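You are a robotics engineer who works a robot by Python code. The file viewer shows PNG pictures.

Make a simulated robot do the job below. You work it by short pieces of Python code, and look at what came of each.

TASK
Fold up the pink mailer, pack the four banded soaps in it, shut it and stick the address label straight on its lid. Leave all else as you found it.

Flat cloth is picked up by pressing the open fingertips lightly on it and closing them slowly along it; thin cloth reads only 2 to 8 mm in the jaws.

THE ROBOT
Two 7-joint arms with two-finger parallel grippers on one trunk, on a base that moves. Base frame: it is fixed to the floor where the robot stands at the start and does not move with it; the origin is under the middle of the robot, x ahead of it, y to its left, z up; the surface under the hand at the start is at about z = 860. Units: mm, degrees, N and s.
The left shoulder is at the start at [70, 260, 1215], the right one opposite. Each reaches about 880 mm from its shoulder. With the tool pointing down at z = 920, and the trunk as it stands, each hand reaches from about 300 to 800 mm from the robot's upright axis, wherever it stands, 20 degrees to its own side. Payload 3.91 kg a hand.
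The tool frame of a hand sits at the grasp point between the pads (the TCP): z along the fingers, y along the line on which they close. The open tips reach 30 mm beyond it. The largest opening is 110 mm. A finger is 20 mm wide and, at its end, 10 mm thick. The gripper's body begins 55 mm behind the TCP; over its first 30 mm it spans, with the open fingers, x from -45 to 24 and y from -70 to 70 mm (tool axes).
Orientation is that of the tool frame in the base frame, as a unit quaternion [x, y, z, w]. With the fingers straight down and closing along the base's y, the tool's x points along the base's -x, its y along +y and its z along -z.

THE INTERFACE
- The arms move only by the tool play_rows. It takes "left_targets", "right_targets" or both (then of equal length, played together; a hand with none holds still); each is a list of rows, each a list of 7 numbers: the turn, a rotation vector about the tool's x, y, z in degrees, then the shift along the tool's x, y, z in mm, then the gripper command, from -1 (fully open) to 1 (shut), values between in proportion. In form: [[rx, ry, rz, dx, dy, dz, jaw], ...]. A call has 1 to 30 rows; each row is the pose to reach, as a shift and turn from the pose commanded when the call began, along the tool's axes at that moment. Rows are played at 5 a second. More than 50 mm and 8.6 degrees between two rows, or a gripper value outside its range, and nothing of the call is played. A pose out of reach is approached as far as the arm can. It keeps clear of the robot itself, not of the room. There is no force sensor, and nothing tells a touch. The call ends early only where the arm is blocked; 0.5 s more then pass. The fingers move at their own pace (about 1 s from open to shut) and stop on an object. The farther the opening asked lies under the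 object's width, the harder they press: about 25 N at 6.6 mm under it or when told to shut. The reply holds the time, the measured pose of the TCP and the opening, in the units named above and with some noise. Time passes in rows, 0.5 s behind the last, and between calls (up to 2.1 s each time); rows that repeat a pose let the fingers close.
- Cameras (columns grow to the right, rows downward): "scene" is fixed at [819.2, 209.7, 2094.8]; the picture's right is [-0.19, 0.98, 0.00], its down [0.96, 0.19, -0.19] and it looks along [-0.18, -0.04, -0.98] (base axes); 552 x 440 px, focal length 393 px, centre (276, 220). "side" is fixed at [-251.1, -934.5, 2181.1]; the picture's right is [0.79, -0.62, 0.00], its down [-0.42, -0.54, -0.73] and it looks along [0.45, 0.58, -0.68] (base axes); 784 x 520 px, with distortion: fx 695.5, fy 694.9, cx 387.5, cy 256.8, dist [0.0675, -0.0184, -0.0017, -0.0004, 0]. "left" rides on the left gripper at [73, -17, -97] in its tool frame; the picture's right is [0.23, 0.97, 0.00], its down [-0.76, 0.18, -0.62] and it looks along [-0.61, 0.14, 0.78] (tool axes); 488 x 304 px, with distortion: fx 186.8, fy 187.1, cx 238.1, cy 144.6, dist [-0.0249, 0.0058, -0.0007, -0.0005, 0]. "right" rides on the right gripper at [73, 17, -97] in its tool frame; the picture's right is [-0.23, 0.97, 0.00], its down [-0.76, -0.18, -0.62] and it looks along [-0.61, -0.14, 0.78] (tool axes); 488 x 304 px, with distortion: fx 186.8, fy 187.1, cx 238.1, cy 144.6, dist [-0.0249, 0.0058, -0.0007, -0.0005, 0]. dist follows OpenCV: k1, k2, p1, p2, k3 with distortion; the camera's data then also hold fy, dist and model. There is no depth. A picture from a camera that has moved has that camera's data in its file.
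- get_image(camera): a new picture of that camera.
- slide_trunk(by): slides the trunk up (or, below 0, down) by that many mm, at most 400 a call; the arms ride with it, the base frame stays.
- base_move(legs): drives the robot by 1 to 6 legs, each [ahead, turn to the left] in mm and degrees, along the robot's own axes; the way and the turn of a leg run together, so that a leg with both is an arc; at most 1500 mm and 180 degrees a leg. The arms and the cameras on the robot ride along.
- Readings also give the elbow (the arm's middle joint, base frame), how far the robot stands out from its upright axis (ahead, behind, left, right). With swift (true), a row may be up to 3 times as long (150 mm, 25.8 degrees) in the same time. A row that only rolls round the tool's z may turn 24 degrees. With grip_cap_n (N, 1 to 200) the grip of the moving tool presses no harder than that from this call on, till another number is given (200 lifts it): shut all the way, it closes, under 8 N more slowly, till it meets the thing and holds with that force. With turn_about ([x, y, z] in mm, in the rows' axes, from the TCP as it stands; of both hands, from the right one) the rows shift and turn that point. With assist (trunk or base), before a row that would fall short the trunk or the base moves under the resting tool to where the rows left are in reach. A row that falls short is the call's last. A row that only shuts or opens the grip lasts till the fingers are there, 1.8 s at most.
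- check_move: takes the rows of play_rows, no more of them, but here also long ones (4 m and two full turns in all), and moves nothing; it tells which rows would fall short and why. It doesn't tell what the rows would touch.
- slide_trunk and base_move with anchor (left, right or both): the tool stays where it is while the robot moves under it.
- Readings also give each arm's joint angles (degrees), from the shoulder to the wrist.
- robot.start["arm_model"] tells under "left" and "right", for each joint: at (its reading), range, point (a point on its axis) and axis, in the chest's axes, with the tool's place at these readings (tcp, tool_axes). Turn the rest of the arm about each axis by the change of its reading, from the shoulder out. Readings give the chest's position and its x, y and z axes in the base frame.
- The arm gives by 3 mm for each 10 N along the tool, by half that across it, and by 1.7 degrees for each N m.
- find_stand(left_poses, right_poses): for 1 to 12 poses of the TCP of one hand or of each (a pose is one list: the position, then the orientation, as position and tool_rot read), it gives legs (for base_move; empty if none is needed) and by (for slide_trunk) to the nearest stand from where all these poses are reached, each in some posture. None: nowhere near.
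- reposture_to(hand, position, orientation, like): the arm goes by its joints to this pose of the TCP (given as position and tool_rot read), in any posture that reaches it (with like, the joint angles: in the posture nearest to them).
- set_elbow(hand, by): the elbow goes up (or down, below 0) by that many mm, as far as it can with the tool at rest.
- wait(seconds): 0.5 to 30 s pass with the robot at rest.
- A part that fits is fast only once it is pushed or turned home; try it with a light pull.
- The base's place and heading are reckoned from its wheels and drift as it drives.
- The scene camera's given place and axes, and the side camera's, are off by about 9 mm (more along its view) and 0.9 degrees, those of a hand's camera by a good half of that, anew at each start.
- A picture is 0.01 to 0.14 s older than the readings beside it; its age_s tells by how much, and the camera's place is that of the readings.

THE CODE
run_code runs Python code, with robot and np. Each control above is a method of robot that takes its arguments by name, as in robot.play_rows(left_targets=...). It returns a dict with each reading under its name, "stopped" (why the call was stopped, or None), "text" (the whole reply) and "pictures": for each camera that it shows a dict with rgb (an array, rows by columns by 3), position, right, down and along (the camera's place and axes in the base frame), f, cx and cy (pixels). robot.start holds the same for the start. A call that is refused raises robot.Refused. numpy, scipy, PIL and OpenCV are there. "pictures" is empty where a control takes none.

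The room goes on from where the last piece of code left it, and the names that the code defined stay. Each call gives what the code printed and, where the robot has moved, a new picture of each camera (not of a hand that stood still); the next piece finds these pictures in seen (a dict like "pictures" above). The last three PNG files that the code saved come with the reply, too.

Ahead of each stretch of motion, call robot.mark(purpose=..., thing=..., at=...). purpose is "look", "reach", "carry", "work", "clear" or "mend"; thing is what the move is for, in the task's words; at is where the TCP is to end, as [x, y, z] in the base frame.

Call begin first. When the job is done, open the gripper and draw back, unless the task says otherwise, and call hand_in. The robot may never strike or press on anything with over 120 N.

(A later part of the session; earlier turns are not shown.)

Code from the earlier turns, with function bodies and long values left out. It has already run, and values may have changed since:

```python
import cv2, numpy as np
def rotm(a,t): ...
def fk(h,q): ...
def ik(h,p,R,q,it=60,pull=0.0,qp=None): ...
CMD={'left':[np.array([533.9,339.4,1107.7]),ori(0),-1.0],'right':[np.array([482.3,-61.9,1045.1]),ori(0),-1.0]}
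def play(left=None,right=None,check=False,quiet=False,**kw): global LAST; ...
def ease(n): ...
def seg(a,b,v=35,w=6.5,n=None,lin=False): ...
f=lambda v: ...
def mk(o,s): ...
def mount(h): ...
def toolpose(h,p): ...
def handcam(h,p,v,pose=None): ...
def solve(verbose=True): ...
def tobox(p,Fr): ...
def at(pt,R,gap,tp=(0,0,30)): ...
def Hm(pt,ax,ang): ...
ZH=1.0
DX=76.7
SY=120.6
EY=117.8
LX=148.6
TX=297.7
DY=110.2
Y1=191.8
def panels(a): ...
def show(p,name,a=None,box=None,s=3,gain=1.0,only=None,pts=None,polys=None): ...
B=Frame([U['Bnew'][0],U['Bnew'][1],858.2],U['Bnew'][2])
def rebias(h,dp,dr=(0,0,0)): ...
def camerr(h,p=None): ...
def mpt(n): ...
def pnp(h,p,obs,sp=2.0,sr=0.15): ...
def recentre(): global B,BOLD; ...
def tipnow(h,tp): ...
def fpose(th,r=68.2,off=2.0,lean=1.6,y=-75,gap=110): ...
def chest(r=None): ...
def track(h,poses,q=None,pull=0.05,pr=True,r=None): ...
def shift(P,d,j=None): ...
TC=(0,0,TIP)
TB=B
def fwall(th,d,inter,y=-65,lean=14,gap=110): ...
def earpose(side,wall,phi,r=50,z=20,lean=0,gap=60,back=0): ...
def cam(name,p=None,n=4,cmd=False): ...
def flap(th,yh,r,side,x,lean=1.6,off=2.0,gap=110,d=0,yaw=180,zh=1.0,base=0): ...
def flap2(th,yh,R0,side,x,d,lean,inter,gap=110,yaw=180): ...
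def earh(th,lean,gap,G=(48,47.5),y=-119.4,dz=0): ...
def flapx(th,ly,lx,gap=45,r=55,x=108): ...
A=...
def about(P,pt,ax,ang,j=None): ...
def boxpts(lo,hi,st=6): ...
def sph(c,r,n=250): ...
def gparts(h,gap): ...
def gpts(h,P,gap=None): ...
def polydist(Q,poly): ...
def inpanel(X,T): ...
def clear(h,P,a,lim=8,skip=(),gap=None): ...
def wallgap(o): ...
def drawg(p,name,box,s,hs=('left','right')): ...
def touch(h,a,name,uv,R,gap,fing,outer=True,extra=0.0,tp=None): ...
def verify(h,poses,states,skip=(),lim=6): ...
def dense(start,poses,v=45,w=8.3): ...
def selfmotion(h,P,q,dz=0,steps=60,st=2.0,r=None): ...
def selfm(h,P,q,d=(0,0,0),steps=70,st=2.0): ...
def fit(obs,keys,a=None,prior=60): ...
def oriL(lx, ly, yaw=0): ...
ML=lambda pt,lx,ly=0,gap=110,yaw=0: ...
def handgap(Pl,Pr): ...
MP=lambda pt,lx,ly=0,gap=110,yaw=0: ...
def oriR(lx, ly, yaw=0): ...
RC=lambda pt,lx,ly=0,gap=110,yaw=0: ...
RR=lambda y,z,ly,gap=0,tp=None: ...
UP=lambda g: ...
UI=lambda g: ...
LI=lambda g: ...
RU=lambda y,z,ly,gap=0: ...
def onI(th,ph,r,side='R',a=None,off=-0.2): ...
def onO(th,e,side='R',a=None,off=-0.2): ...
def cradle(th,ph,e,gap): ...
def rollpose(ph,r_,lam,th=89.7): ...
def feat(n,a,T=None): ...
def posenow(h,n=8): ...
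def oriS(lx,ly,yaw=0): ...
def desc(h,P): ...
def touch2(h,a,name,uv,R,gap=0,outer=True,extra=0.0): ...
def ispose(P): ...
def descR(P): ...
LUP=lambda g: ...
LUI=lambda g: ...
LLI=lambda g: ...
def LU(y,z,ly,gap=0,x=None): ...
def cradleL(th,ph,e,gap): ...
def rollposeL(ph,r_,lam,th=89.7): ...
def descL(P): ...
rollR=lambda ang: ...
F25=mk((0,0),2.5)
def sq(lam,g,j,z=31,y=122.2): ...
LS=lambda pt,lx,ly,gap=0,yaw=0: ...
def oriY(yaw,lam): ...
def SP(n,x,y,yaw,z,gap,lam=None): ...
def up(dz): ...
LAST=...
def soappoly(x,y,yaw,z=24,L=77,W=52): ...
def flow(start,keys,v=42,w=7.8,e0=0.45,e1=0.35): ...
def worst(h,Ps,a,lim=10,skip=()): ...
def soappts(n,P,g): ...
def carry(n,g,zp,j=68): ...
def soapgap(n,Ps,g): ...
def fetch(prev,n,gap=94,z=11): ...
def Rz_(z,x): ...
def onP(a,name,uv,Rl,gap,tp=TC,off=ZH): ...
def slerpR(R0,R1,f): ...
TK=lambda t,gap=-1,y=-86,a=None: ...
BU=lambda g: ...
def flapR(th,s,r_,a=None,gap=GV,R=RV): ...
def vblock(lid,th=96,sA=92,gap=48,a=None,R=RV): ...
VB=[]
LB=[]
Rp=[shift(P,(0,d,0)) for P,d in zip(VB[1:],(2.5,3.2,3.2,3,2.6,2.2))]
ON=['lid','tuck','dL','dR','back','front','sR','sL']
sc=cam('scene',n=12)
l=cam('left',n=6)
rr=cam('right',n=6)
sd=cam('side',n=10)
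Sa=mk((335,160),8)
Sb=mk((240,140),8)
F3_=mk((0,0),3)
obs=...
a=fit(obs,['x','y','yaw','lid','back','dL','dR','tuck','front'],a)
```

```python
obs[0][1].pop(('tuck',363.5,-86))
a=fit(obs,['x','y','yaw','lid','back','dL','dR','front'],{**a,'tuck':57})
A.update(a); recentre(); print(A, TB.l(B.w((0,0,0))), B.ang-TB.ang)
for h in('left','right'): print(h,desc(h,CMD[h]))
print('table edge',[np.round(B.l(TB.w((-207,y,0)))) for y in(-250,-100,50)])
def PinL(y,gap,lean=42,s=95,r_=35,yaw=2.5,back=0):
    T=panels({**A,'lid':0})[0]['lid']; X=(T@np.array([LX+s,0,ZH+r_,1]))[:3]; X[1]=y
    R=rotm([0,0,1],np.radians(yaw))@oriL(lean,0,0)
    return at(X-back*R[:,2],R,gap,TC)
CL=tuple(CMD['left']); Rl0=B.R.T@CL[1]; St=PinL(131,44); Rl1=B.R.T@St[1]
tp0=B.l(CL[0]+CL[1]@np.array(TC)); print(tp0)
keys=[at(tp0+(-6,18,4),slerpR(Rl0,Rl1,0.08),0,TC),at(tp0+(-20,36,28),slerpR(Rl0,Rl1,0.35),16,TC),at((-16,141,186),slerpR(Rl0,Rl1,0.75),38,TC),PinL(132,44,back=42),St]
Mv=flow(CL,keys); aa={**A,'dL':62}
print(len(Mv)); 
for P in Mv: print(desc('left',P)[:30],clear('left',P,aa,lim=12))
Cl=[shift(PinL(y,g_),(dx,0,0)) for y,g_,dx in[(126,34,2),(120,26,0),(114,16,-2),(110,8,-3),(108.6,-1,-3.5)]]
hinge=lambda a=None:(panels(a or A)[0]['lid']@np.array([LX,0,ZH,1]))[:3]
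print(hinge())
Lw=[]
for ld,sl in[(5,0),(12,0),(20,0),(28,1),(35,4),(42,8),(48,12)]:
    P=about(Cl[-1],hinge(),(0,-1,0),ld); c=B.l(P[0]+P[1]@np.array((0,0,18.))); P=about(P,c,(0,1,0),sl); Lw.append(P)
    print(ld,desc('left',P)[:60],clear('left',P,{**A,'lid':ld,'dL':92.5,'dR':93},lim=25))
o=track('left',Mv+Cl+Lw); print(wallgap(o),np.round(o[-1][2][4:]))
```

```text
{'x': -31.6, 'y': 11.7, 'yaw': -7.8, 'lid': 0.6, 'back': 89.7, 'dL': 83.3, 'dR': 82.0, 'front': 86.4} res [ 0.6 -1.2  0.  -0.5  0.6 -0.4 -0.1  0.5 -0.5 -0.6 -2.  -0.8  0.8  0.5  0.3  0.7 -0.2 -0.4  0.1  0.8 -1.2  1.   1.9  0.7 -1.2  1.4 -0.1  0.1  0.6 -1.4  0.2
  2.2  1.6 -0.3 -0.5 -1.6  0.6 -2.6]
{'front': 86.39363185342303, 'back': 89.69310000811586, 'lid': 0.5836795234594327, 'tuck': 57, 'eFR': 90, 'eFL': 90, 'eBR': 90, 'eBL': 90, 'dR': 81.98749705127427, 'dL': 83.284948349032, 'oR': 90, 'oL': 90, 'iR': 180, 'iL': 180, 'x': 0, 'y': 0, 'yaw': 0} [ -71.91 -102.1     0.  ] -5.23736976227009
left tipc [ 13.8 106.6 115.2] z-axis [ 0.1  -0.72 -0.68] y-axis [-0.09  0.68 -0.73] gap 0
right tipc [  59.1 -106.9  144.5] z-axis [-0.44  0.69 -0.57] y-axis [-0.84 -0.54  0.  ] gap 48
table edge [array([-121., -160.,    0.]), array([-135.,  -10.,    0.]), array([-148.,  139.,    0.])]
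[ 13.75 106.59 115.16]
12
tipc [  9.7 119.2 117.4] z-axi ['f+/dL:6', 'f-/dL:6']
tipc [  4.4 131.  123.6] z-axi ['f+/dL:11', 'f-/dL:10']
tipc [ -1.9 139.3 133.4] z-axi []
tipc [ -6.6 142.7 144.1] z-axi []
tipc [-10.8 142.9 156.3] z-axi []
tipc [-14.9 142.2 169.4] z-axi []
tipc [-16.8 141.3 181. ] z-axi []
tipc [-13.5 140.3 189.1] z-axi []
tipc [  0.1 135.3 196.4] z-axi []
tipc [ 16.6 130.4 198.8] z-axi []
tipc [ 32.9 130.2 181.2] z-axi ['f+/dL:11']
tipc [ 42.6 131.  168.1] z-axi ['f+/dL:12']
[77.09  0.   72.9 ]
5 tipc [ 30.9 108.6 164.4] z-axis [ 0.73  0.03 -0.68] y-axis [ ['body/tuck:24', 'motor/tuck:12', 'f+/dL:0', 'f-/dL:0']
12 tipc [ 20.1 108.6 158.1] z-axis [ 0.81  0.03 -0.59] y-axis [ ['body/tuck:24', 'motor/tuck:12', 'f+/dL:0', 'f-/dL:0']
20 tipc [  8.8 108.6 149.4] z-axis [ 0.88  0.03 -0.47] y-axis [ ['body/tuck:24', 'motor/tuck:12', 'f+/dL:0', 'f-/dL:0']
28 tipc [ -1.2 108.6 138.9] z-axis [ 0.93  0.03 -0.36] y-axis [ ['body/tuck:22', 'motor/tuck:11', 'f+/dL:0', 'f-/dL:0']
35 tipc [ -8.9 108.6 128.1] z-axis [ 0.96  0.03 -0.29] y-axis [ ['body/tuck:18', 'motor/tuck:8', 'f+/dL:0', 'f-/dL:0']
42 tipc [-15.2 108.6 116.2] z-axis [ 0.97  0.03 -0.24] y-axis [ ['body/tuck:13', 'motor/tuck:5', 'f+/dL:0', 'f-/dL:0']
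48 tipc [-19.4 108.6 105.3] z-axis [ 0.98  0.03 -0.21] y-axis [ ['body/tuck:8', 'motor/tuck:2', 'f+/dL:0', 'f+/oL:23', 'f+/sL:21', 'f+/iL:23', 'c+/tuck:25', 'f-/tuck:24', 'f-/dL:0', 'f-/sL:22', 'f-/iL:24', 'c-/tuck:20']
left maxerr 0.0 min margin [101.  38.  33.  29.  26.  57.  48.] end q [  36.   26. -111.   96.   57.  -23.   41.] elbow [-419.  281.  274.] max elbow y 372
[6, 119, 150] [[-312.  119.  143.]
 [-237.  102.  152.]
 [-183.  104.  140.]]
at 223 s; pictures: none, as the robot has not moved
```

```python
for x in o[::2]: print(np.round(x[0]),np.round(TB.l(B.w(x[2][3]))),np.round(TB.l(B.w(x[2][0]))))
print(LAST['left_joint angles'],np.round(TB.l(LAST['left_elbow'])))
```

```text
[ 69.  15. -93.  59. -58.  30. 107.] [-298.  226.  427.] [-528.  -70.  565.]
[ 68.  24. -88.  79. -54.  11. 112.] [-342.  270.  431.] [-528.  -70.  565.]
[ 68.  29. -87.  96. -52.  -8. 117.] [-369.  292.  438.] [-528.  -70.  565.]
[ 69.  31. -88. 110. -52. -27. 122.] [-376.  299.  445.] [-528.  -70.  565.]
[ 69.  27. -90. 115. -53. -48. 124.] [-354.  282.  439.] [-528.  -70.  565.]
[ 66.  23. -90. 109. -47. -51. 116.] [-340.  262.  420.] [-528.  -70.  565.]
[ 65.  22. -90. 105. -43. -51. 111.] [-337.  254.  409.] [-528.  -70.  565.]
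[ 64.  21. -89. 106. -45. -53. 113.] [-335.  248.  402.] [-528.  -70.  565.]
[ 63.  20. -88. 107. -46. -54. 113.] [-334.  244.  398.] [-528.  -70.  565.]
[  56.   27. -102.  112.    5.  -58.   75.] [-389.  264.  366.] [-528.  -70.  565.]
[  47.   27. -114.  107.   50.  -41.   44.] [-425.  244.  316.] [-528.  -70.  565.]
[  39.   27. -112.  100.   56.  -28.   41.] [-454.  224.  285.] [-528.  -70.  565.]
[68.5, 11.8, -94.8, 53.8, -58.4, 34.4, 105.9] [-287.  210.  424.]
at 223 s; pictures: none, as the robot has not moved
```

```python
def svals(h,q):
    pp,RR,pts,axs=fk(h,q); J=np.r_[np.cross(axs,pp-pts).T/300,axs.T]; return np.linalg.svd(J)[1][-1]
c_,Rc_=chest(LAST)
def swivel(h,P,q,dz):
    """self-motion that changes the elbow's height by dz"""
    p=(P[0]-c_)@Rc_; R=Rc_.T@P[1]; q=np.array(q,float); z0=fk(h,q)[2][3][2]
    for _ in range(300):
        pp,RR,pts,axs=fk(h,q); J=np.r_[np.cross(axs,pp-pts).T/300,axs.T]; n=np.linalg.svd(J)[2][-1]
        s=np.sign(fk(h,q+n*0.5)[2][3][2]-pts[3][2])*np.sign(dz)
        q,e,pts=ik(h,p,R,q+s*n*0.7,8)
        if abs(pts[3][2]-z0)>=abs(dz): break
    return q
q0=np.array(LAST['left_joint angles'])
for dz in(0,-30,-60,30):
    q=swivel('left',CL,q0,dz) if dz else q0
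    o=track('left',dense(CL,Mv+Cl+Lw,v=15,w=3),q=q,pr=False)
    Q=np.array([x[0] for x in o]); print(dz,np.round(q),'gap',wallgap(o),'err',round(max(x[1] for x in o),1),'min sv',round(min(svals('left',x[0]) for x in o),3),'max step',np.round(np.abs(np.diff(Q,axis=0)).max(0)),'end',np.round(Q[-1]))
c=play(left=Mv+Cl+Lw,check=True)
```

```text
0 [ 68.  12. -95.  54. -58.  34. 106.] gap [6, 119, 150] err 0.0 min sv 0.167 max step [ 2.  3.  3.  5. 12.  5.  9.] end [  32.   27. -103.   97.   52.  -21.   38.]
-30 [ 62.   7. -69.  40. -80.  17.  86.] gap [15, 105, 150] err 0.0 min sv 0.167 max step [ 2.  3.  4.  8. 12.  5.  8.] end [  30.   28. -100.   97.   50.  -20.   37.]
-60 [ 60.   5. -61.  35. -84.   9.  82.] gap [17, 99, 150] err 0.0 min sv 0.167 max step [ 2.  3.  4.  8. 12.  5.  8.] end [  30.   28. -100.   97.   50.  -20.   37.]
30 [  75.   12. -113.   61.  -37.   41.  122.] gap [2, 126, 150] err 0.0 min sv 0.168 max step [ 3.  2.  3.  4. 12.  5.  9.] end [  33.   27. -104.   97.   53.  -21.   38.]
every row is in reach
at 223 s; pictures: scene, side
```

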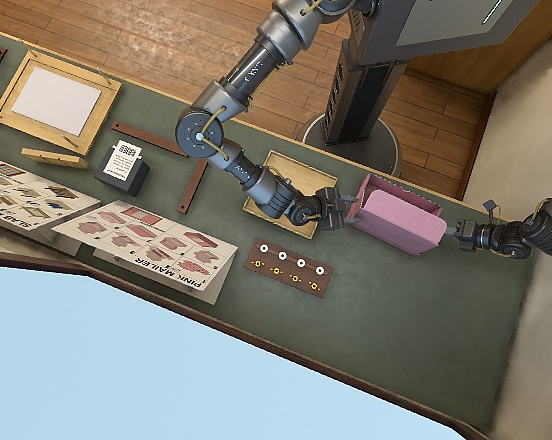

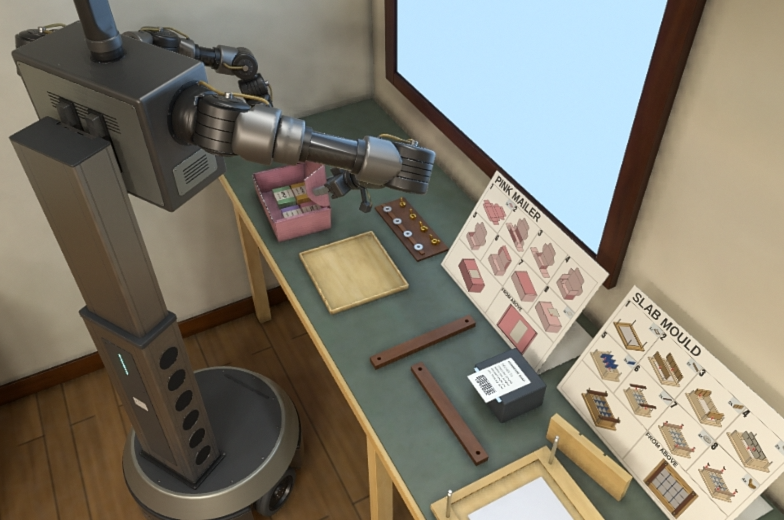

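```python
def mixR(lx,ly,yaw): return rotm([0,0,1],np.radians(yaw))@oriS(lx,ly,0)
St=PinL(131,44,lean=46,s=92)
keys=[at(tp0+(-8,17,3),mixR(0,43,7.5),0,TC),at((-22,140,132),mixR(2,28,6),14,TC),at((-36,138,156),mixR(12,8,4),32,TC),at((-24,133,182),mixR(31,-1,3),42,TC),PinL(131,44,lean=46,s=92,back=40),St]
Mv=flow(CL,keys); print(len(Mv),worst('left',dense(CL,Mv,v=10,w=2)[2:],aa,16))
Cl=[shift(PinL(y,g_,lean=46,s=92),(dx,0,0)) for y,g_,dx in[(126,34,1),(120,26,-0.5),(114,16,-2),(110,8,-3),(108.6,-1,-3.5)]]
Lw=[]
for ld,sl in[(3,0),(9,0),(16,0),(23,0),(30,1),(36,3),(41,5),(45,7)]:
    P=about(Cl[-1],hinge(),(0,-1,0),ld); c=B.l(P[0]+P[1]@np.array((0,0,18.))); P=about(P,c,(0,1,0),sl); Lw.append(P)
print(desc('left',P)[:60],clear('left',P,{**A,'lid':ld,'dL':92.5,'dR':93},lim=30))
o=track('left',dense(CL,Mv,v=15,w=3)); print(wallgap(o)); o=track('left',dense(Mv[-1],Cl+Lw,v=15,w=3),q=o[-1][0]); print(wallgap(o),np.round(o[-1][2][4:]))
```

```text
15 {'f+/dL': 10, 'f-/dL': 10}
tipc [-15.1 108.6 109.4] z-axis [ 0.99  0.03 -0.1 ] y-axis [ ['body/tuck:22', 'motor/tuck:7', 'cam/table:29', 'f+/dL:0', 'f+/oL:27', 'f+/sL:25', 'f+/iL:27', 'f-/dL:0', 'f-/oL:30', 'f-/sL:26', 'f-/iL:28']
left maxerr 0.0 min margin [90. 36. 47. 27. 19. 60. 30.] end q [ 64.  24. -95. 107. -30. -53. 103.] elbow [-312.  340.  407.] max elbow y 353
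[27, 129, 150]
left maxerr 0.0 min margin [96. 45. 39. 33. 29. 57. 68.] end q [  30.   26. -102.   92.   55.  -13.   38.] elbow [-440.  260.  254.] max elbow y 337
[42, 229, 295] [[-313.  110.  126.]
 [-236.  102.  133.]
 [-182.  103.  127.]]
at 223 s; pictures: none, as the robot has not moved
```

```python
robot.mark(purpose='mend',thing='left dust flap of the pink mailer (take hold of it, as the box slid under the lid push)',at=list(map(float,St[0])))
r=play(left=Mv)
print(np.round(TB.l(r['left_elbow'])))
sc=cam('scene'); l=cam('left'); rr=cam('right'); a={**A,'dL':62}
show(sc,'a.png',a,box=(335,160,465,270),s=8,gain=1.2,only=ON)
show(rr,'b.png',a,s=2.5,only=ON); show(l,'c.png',a,s=2.5,gain=1.2,only=ON); camerr('right'); camerr('left')
```

```text
t 226.0 stopped None chest z 1422.4
left box [ 18.28 130.16 186.3 ] err [-0.95  0.18 -1.36] rot [-0.15  0.38  0.2 ] gap 44.0 
    q [67.2, 23.6, -99.2, 106.7, -28.8, -51.8, 106.5] elbow [-306.  340.  419.]
right box [  75.5  -129.44  163.8 ] err [ 1.94 -0.15  0.66] rot [ 0.05 -0.21  0.4 ] gap 48.0 
    q [63.4, 57.9, -102.9, 103.7, -20.7, 19.9, 43.1] elbow [ 145. -506.  456.]
[-345.  264.  419.]
right camerr [ 1.95 -0.22  0.6 ] [ 0.13 -0.2   0.33]
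left camerr [-1.44  0.14  0.11] [-0.2   0.29  0.18]
at 226 s; pictures: scene, left, side, a.png, b.png, c.png
```

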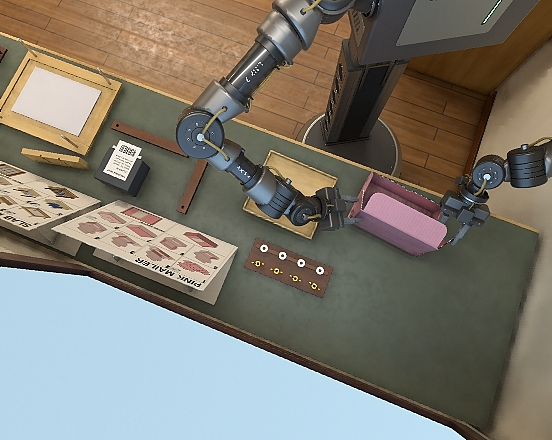

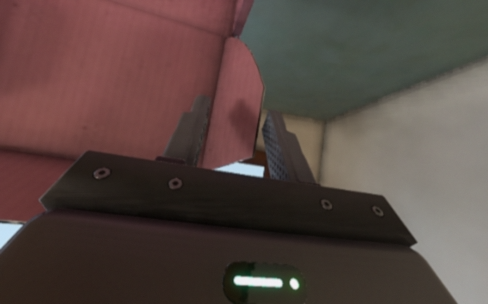

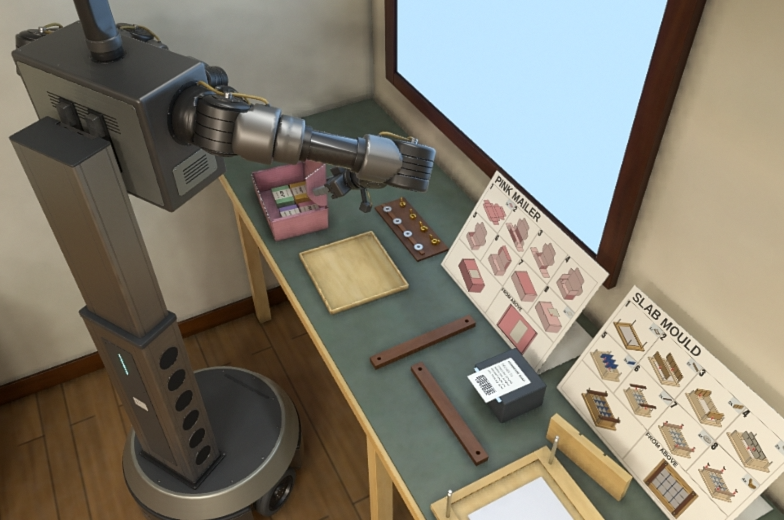

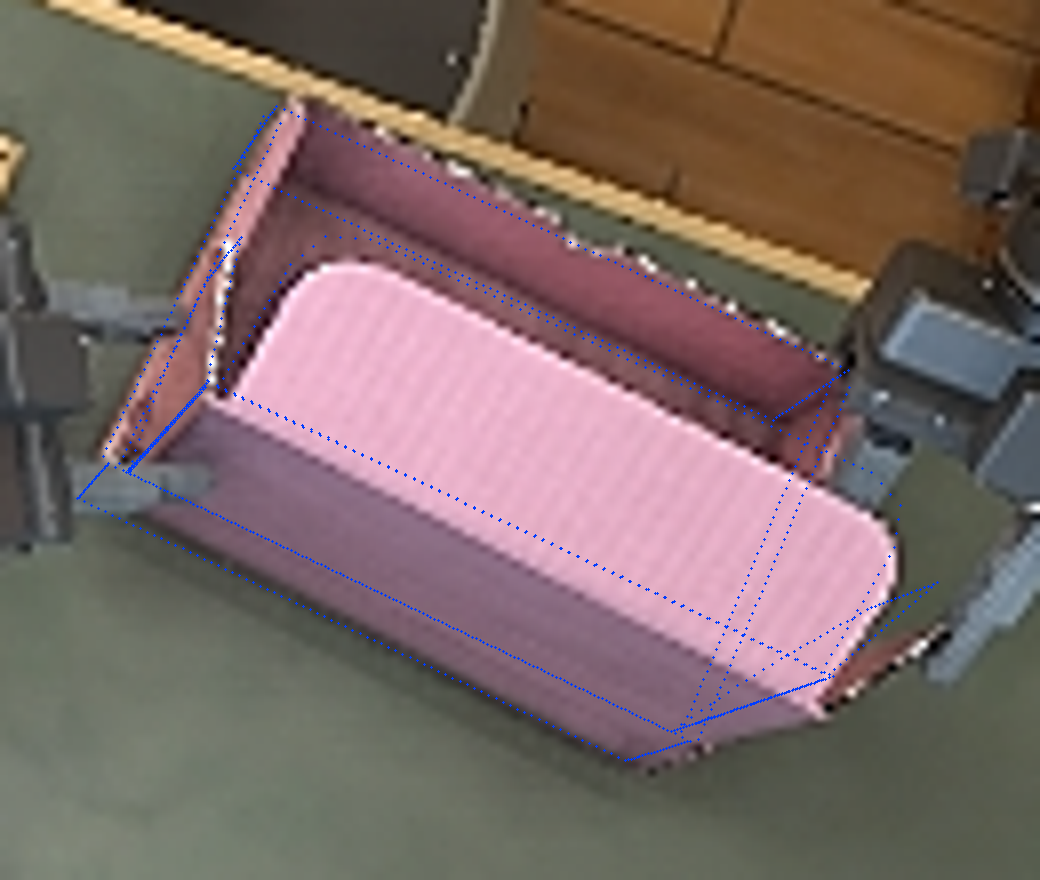

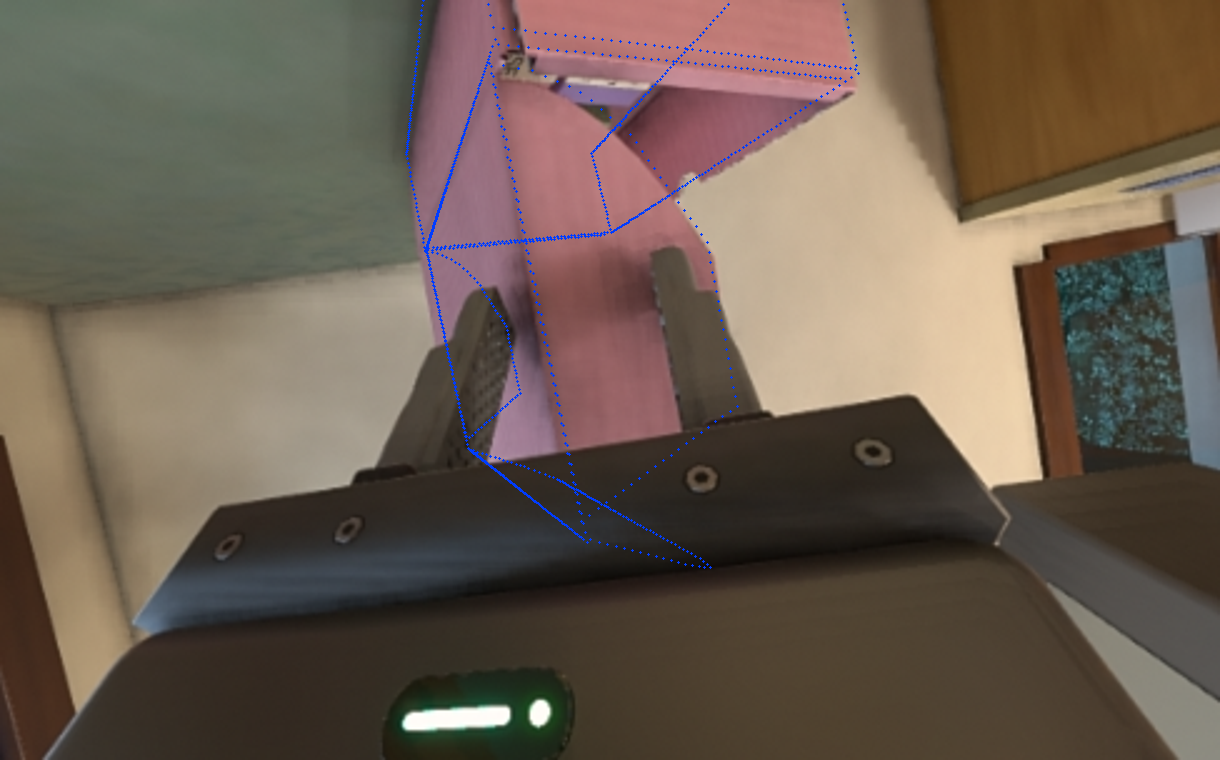

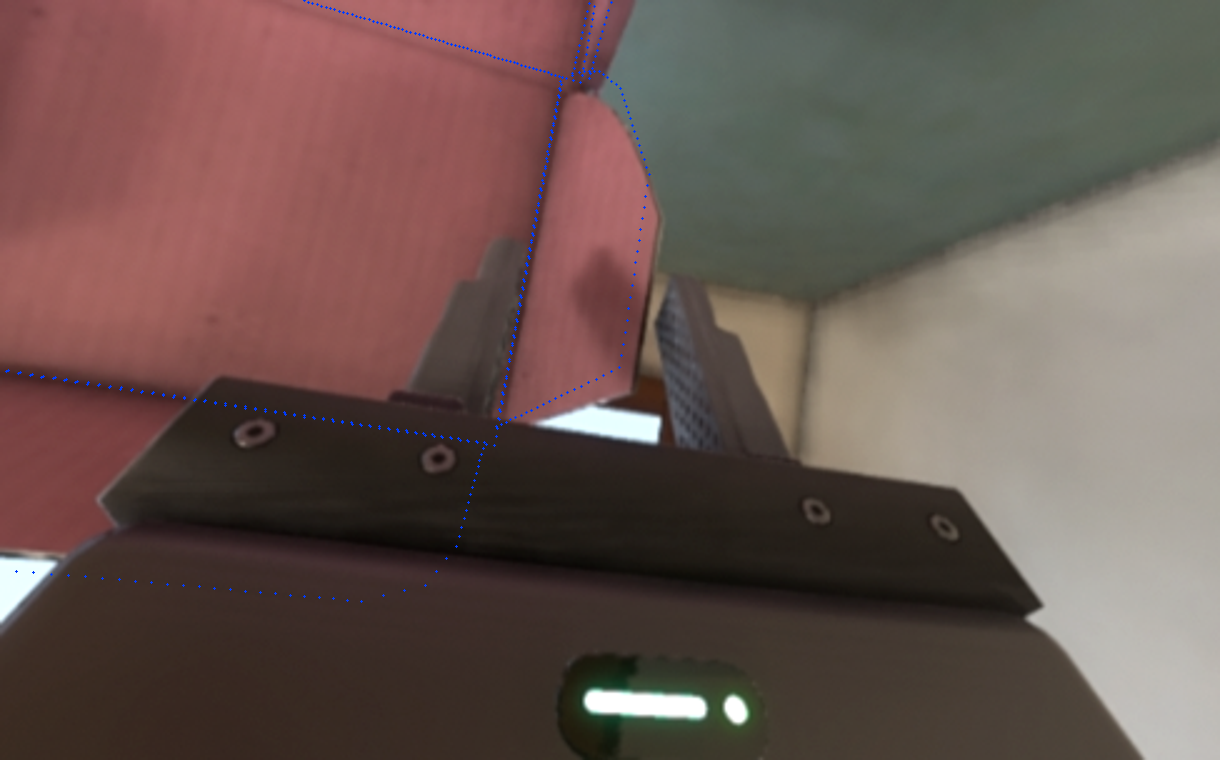

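```python
sc=cam('scene',n=12); l=cam('left',n=6); rr=cam('right',n=6); sd=cam('side',n=10)
a={**A,'y':4,'yaw':-1.5,'back':88,'dL':58,'dR':78}
obs=[(sc,{('lid',TX,DY):Sa(822,716),('lid',TX,-DY):Sa(215,392),('dR',268.5,-171.5):Sa(227,242),('dL',268.5,171.5):Sa(947,622),('back',DX,EY,0):Sa(645,774),('oR',-77.3,-Y1,0):Sa(290,98)}),
     (l,{('dL',268.5,171.5):F25(634,392),('dL',212,171.5):F25(658,214),('lid',LX,DY):F25(563,88)}),
     (rr,{('dR',212,-171.5,0):F25(712,252),('oR',-77.3,-Y1,0):F25(856,88)})]
a=fit(obs,['x','y','yaw','lid','back','dL','dR'],a,prior=[60,60,60,1,10,60,60])
show(sc,'a.png',a,box=(335,160,465,270),s=8,gain=1.2,only=ON)
show(sd,'b.png',a,box=(240,140,360,250),s=8,gain=1.2,only=ON+['oR'])
show(l,'c.png',a,box=(100,0,350,220),s=4,gain=1.3,only=ON+['oL'])
pn,Rn=posenow('right'); print(clear('right',(pn,Rn,CMD['right'][2]),a,lim=15))
```

```text
{'x': -4.6, 'y': 6.5, 'yaw': -2.6, 'lid': 0.4, 'back': 85.9, 'dL': 57.0, 'dR': 75.5} res [-0.2  0.8 -0.9  0.8  0.9  0.   0.   2.3 -1.9 -0.7  1.1 -0.2 -1.2 -1.9  1.2 -0.7  1.5 -0.5  0.5 -0.2 -0.4 -1.3]
['f+/dR:0', 'f-/lid:0', 'f-/dR:10']
at 226 s; pictures: a.png, b.png, c.png
```

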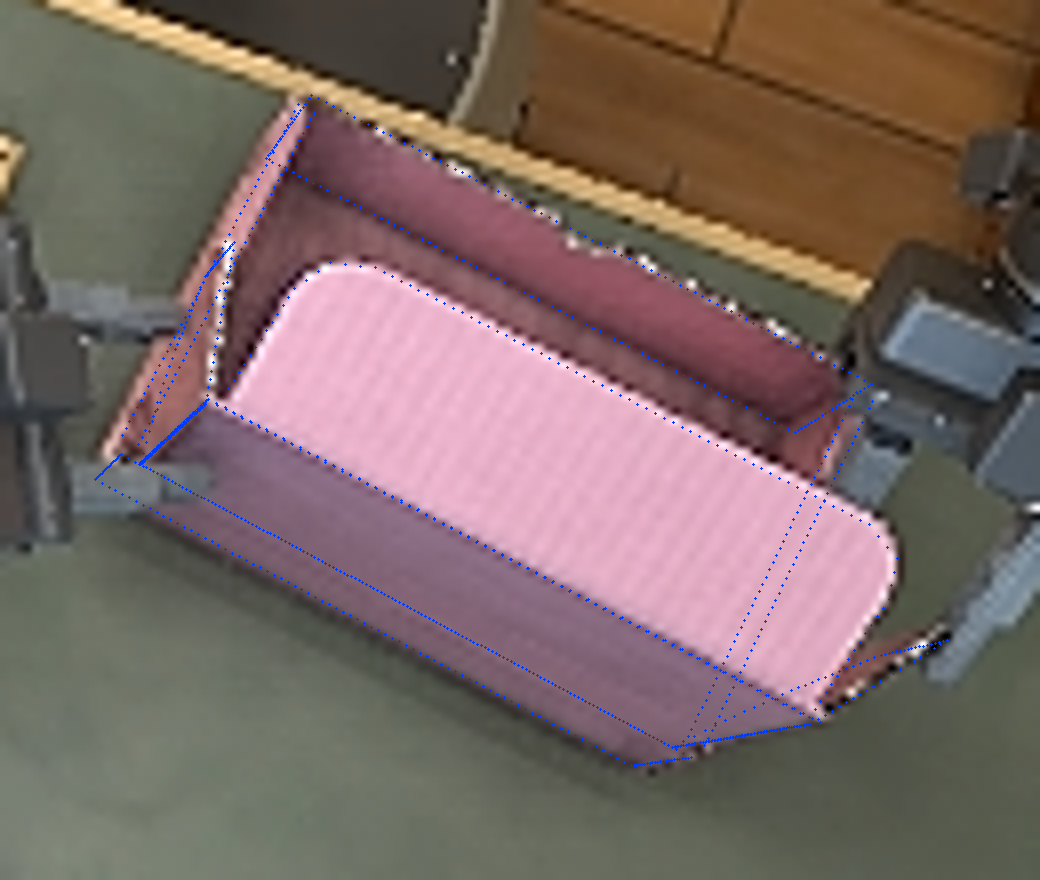

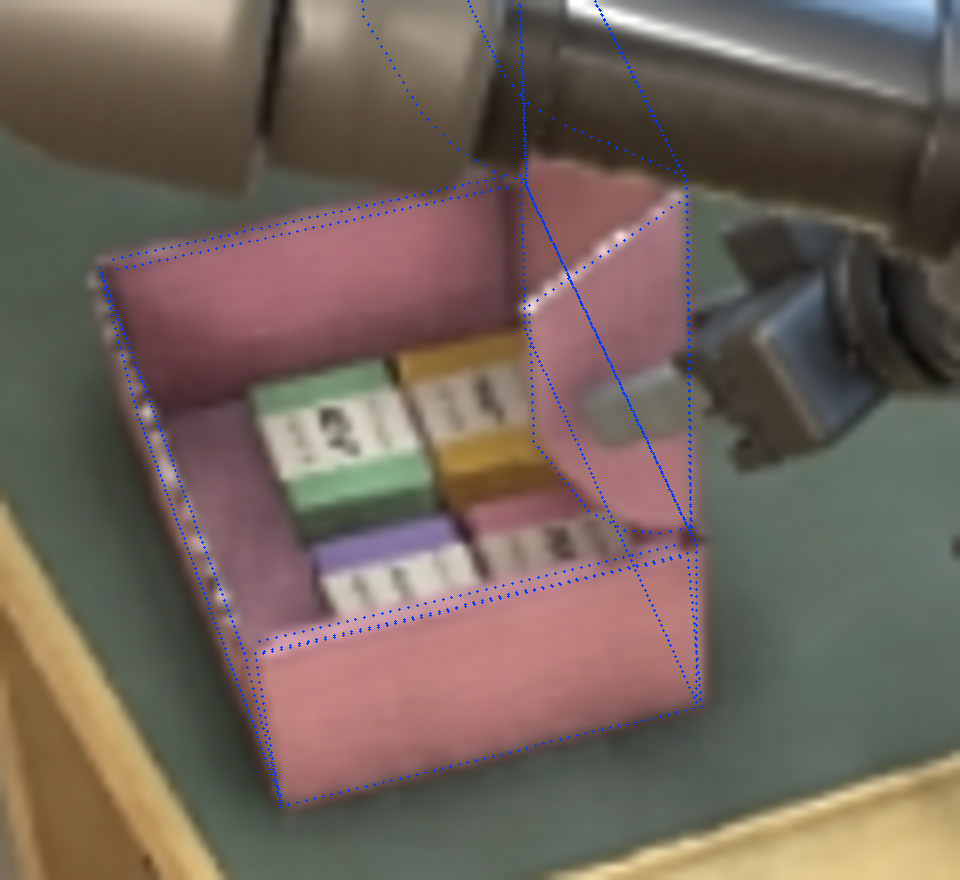

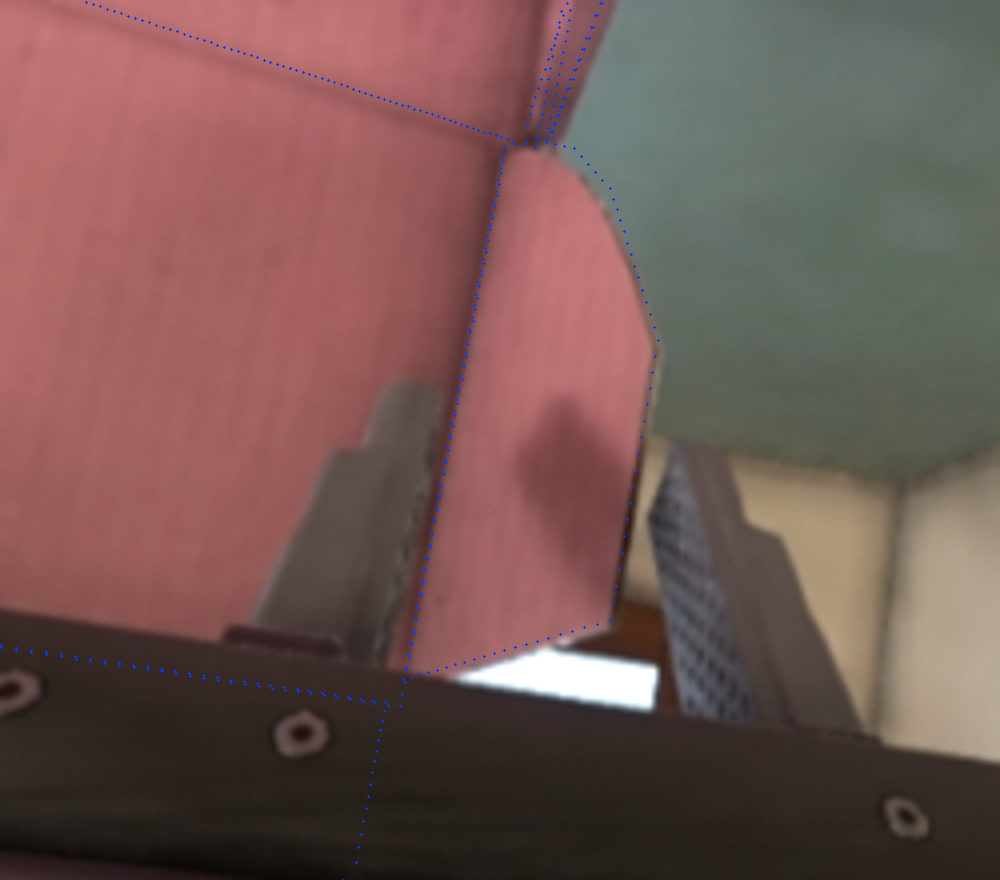

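```python
A.update(a); A.update(x=-4.2,y=6.2,yaw=-2.4,back=86.3,lid=0); recentre()
RV2=B.R.T@CMD['right'][1]
for h in('left','right'): print(h,desc(h,CMD[h]))
def vb2(lid,back,th=94,sA=84,gap=54,off=4,out=0):
    P,a,sr=vblock(lid,th,sA,gap,{**A,'back':back},RV2); n=panels(a)[0]['lid'][:3,2]
    return shift(P,-off*n+np.array([0,-out,0])),a,sr
V0,a0,sr=vb2(0,86.3); print(desc('right',V0),sr)
Cl=[shift(PinL(y,g_,lean=46,s=92,yaw=yw),(dx,0,0)) for y,g_,dx,yw in[(125,40,-2,4),(122,30,0.5,3.3),(117,21,-1,2.8),(112.5,13,-2.5,2.5),(109.5,7,-3.2,2.5),(108.6,-1,-3.5,2.5)]]
C=tuple(CMD['right']); Rp=[C,C]+seg(C,V0,n=4,lin=True)
for P,Q in zip(Cl,Rp): print(desc('left',P)[:30],desc('right',Q)[:30])
robot.mark(purpose='work',thing='both dust flaps of the pink mailer (press them in again)',at=list(map(float,Cl[-1][0])))
r=play(left=Cl+[Cl[-1]],right=Rp+[Rp[-1]])
sc=cam('scene'); l=cam('left'); rr=cam('right'); a={**A,'dL':92.5,'dR':94}
show(sc,'a.png',a,box=(335,160,465,270),s=8,gain=1.2,only=ON)
show(rr,'b.png',a,s=2.5,only=ON); show(l,'c.png',a,s=2.5,gain=1.2,only=ON); camerr('right'); camerr('left')
```

```text
left tipc [ 41.5 126.6 165.1] z-axis [ 0.72  0.06 -0.69] y-axis [-0.09  1.    0.  ] gap 44
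right tipc [  68.  -110.4  144.5] z-axis [-0.47  0.67 -0.57] y-axis [-0.82 -0.58  0.  ] gap 48
tipc [ 74.5 -98.4 155.7] z-axis [-0.47  0.67 -0.57] y-axis [-0.82 -0.58  0.  ] gap 54 (89, 42)
tipc [ 50.3 125.  166.8] z-axi tipc [  68.  -110.4  144.5] z-
tipc [ 52.8 122.  166.8] z-axi tipc [  68.  -110.4  144.5] z-
tipc [ 51.3 117.  166.8] z-axi tipc [  69.6 -107.4  147.3] z-
tipc [ 49.8 112.5 166.8] z-axi tipc [  71.3 -104.4  150.1] z-
tipc [ 49.1 109.5 166.8] z-axi tipc [  72.9 -101.4  152.9] z-
tipc [ 48.8 108.6 166.8] z-axi tipc [ 74.5 -98.4 155.7] z-axi
t 227.7 stopped None chest z 1422.4
left box [ 24.9  109.51 187.6 ] err [-0.6   1.93 -1.79] rot [0.14 0.3  0.45] gap 2.2 
    q [67.2, 21.7, -98.7, 106.0, -29.5, -51.4, 105.6] elbow [-301.  316.  421.]
right box [  90.37 -120.64  175.7 ] err [ 0.53 -0.5   1.35] rot [0.03 0.02 0.15] gap 54.2 
    q [64.8, 57.1, -101.9, 103.7, -22.0, 19.8, 44.9] elbow [ 171. -499.  459.]
right camerr [1.46 0.34 0.35] [ 0.02 -0.03  0.13]
left camerr [-0.32  1.83 -0.83] [0.1  0.25 0.33]
at 228 s; pictures: scene, right, left, side, a.png, b.png, c.png
```

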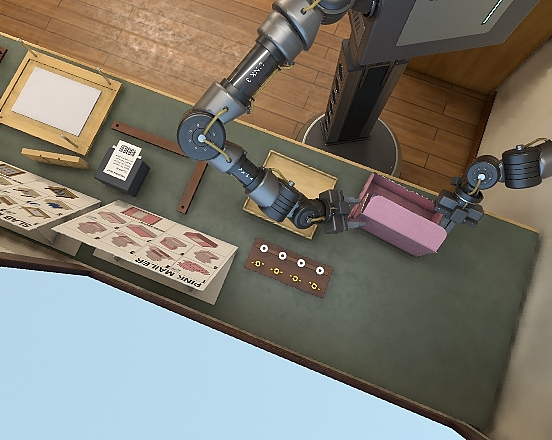

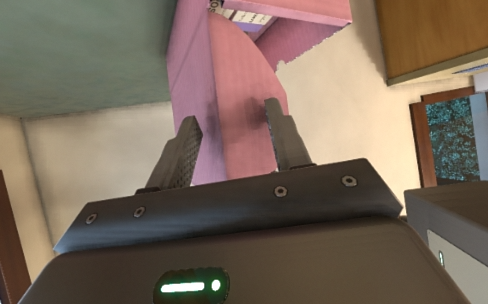

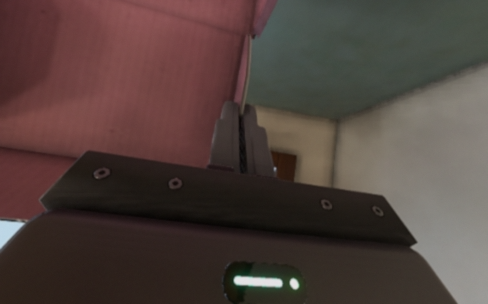

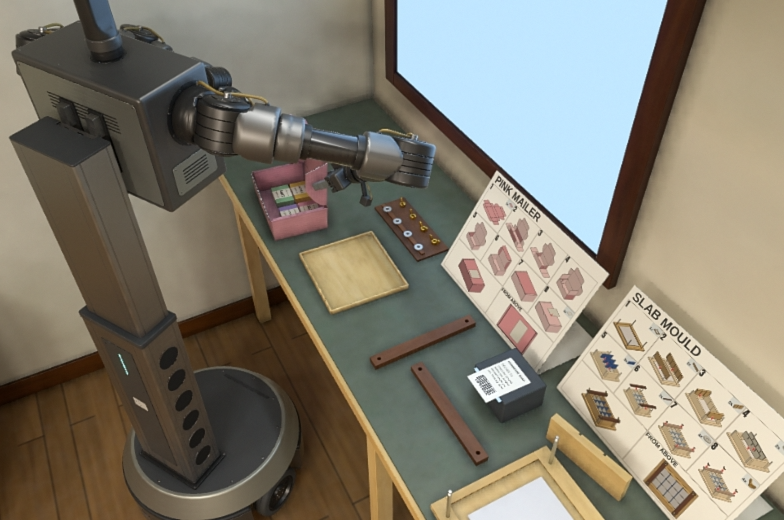

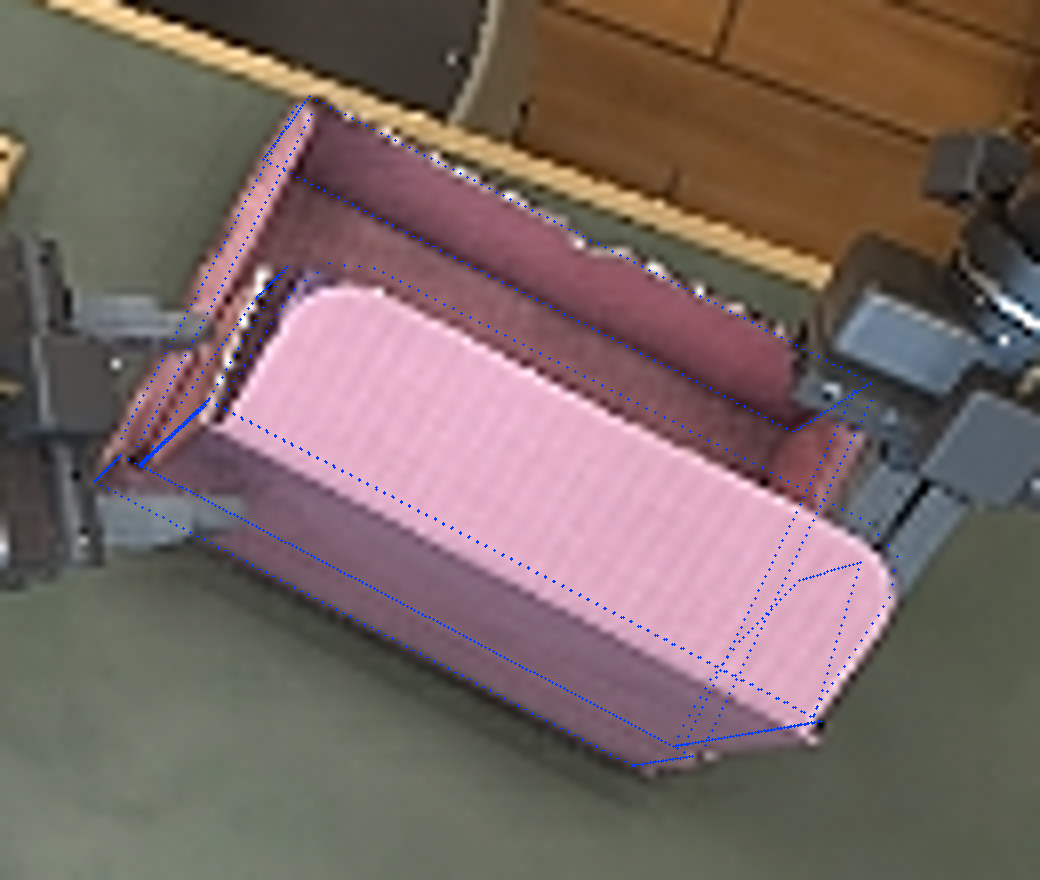

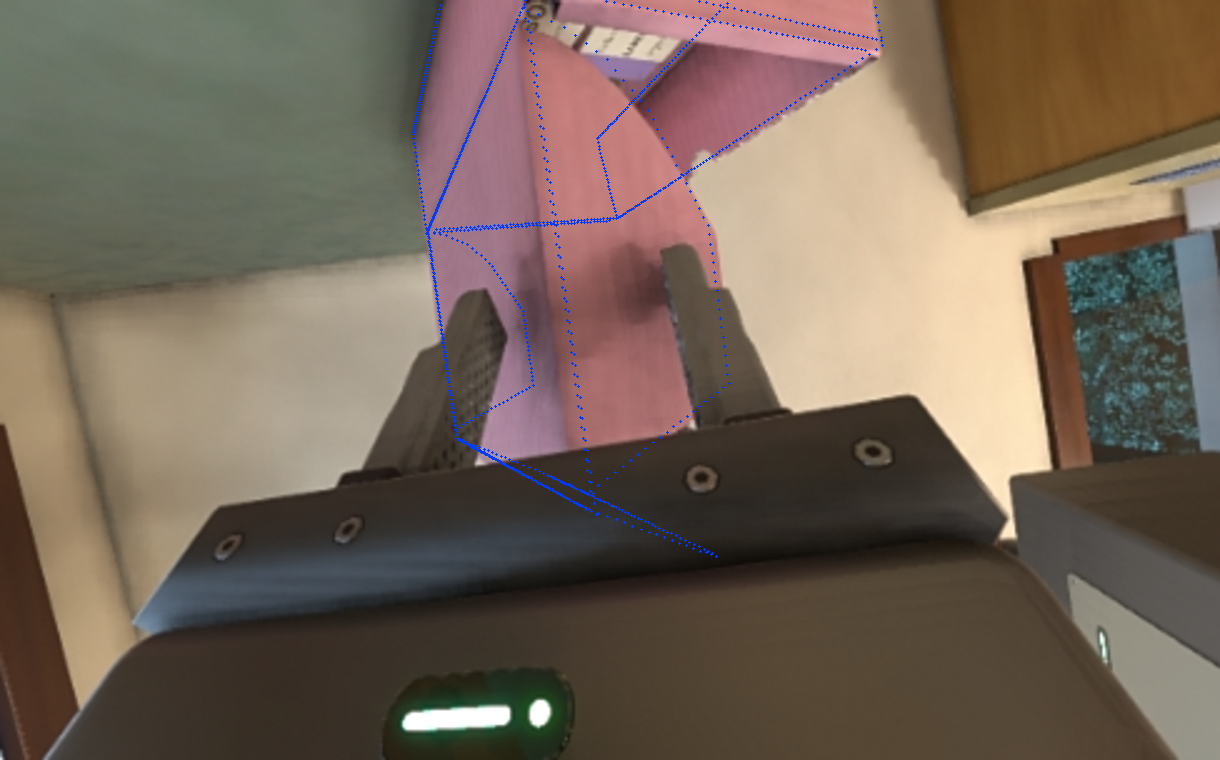

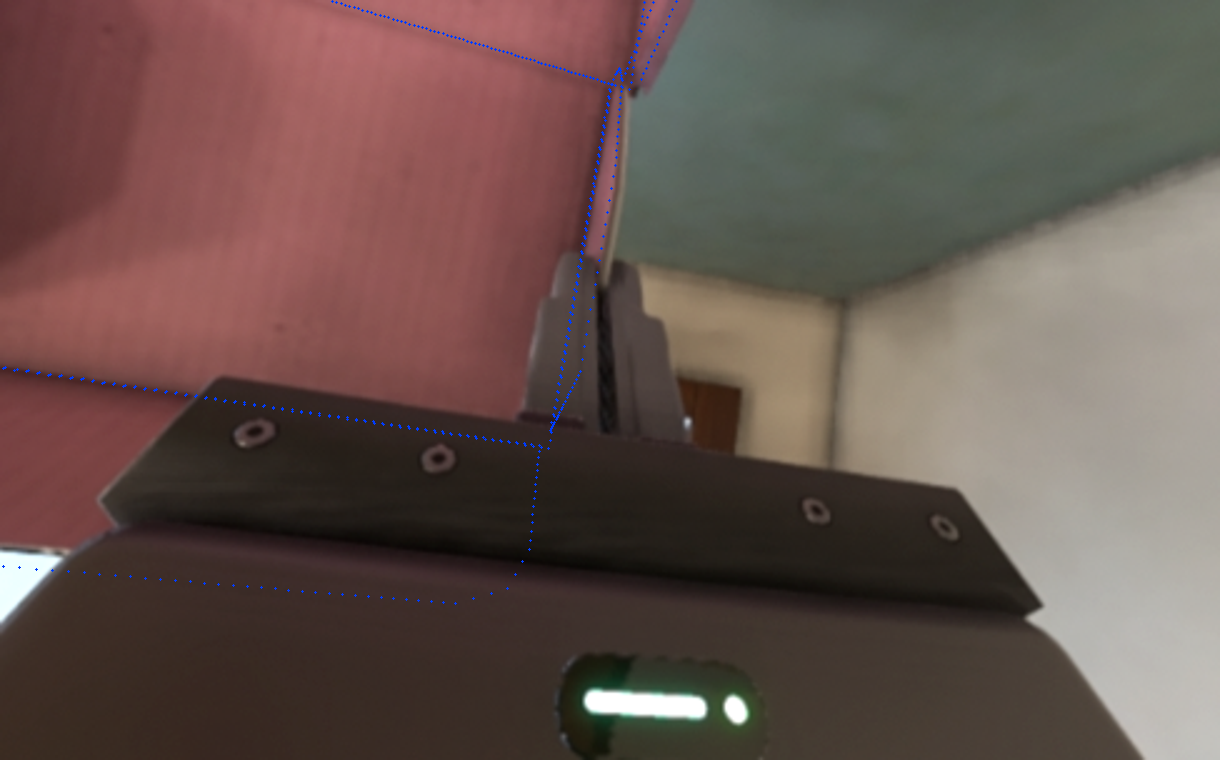

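```python
sc=cam('scene',n=12); l=cam('left',n=8); rr=cam('right',n=6); sd=cam('side',n=10)
a={**A,'dL':91,'dR':90,'back':85}
obs=[(sc,{('lid',TX,DY):Sa(812,742),('lid',TX,-DY):Sa(213,420),('dR',268.5,-171.5):Sa(264,270),('back',DX,EY,0):Sa(645,776),('oR',-77.3,-Y1,0):Sa(298,100)}),
     (l,{('lid',LX,DY):F25(614,92),('oL',77.3,Y1,0):F25(648,90)}),
     (rr,{('dR',212,-171.5,0):F25(716,238),('oR',-77.3,-Y1,0):F25(881,52)})]
a=fit(obs,['x','y','yaw','lid','back','dR'],a,prior=[60,60,60,1,10,60])
pn,Rn=posenow('left'); X=B.l(pn+Rn@np.array([0,0,22.])); T=panels({**a,'dL':90})[0]['dL']; q=inpanel(X[None],T)[0]
print('pinch in flap',q[0]-LX,q[1]-DY,'angle by position',90+np.degrees(np.arctan2(q[2]-ZH,q[1]-DY)),'by hand yaw',90+np.degrees(np.arctan2(-(B.R.T@Rn)[0,1],(B.R.T@Rn)[1,1]))-a['yaw'])
pn,Rn=posenow('right'); G=gpts('right',(pn,Rn,CMD['right'][2])); T=panels({**a,'dR':90})[0]
Q=inpanel(G['f+'],T['dR']); i=Q[:,2].argmax(); print('B',Q[i,0]-LX,-Q[i,1]-DY,90+np.degrees(np.arctan2(Q[i,2],-Q[i,1]-DY)),'A gap',-inpanel(G['f-'],T['lid'])[:,2].max())
show(l,'c.png',a,box=(215,0,295,130),s=8,gain=1.5,only=['dL','sL','iL'])
show(sc,'a.png',a,box=(335,160,465,270),s=8,gain=1.2,only=ON)
```

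```text
{'x': -2.0, 'y': 4.3, 'yaw': -1.2, 'lid': -1.2, 'back': 84.3, 'dR': 87.7} res [-0.   1.6 -1.1  0.1  1.2  0.2 -1.2 -0.4  2.2 -0.6  0.7 -0.9 -0.6 -0.9 -0.9 -3.3 -0.6 -0.5]
pinch in flap 94.71546581601208 55.07820005879775 angle by position 93.55979833009904 by hand yaw 94.04568317841554
B 87.51913397819612 39.7979683693179 88.55148556804676 A gap 2.2629059404960725
at 228 s; pictures: c.png, a.png
```

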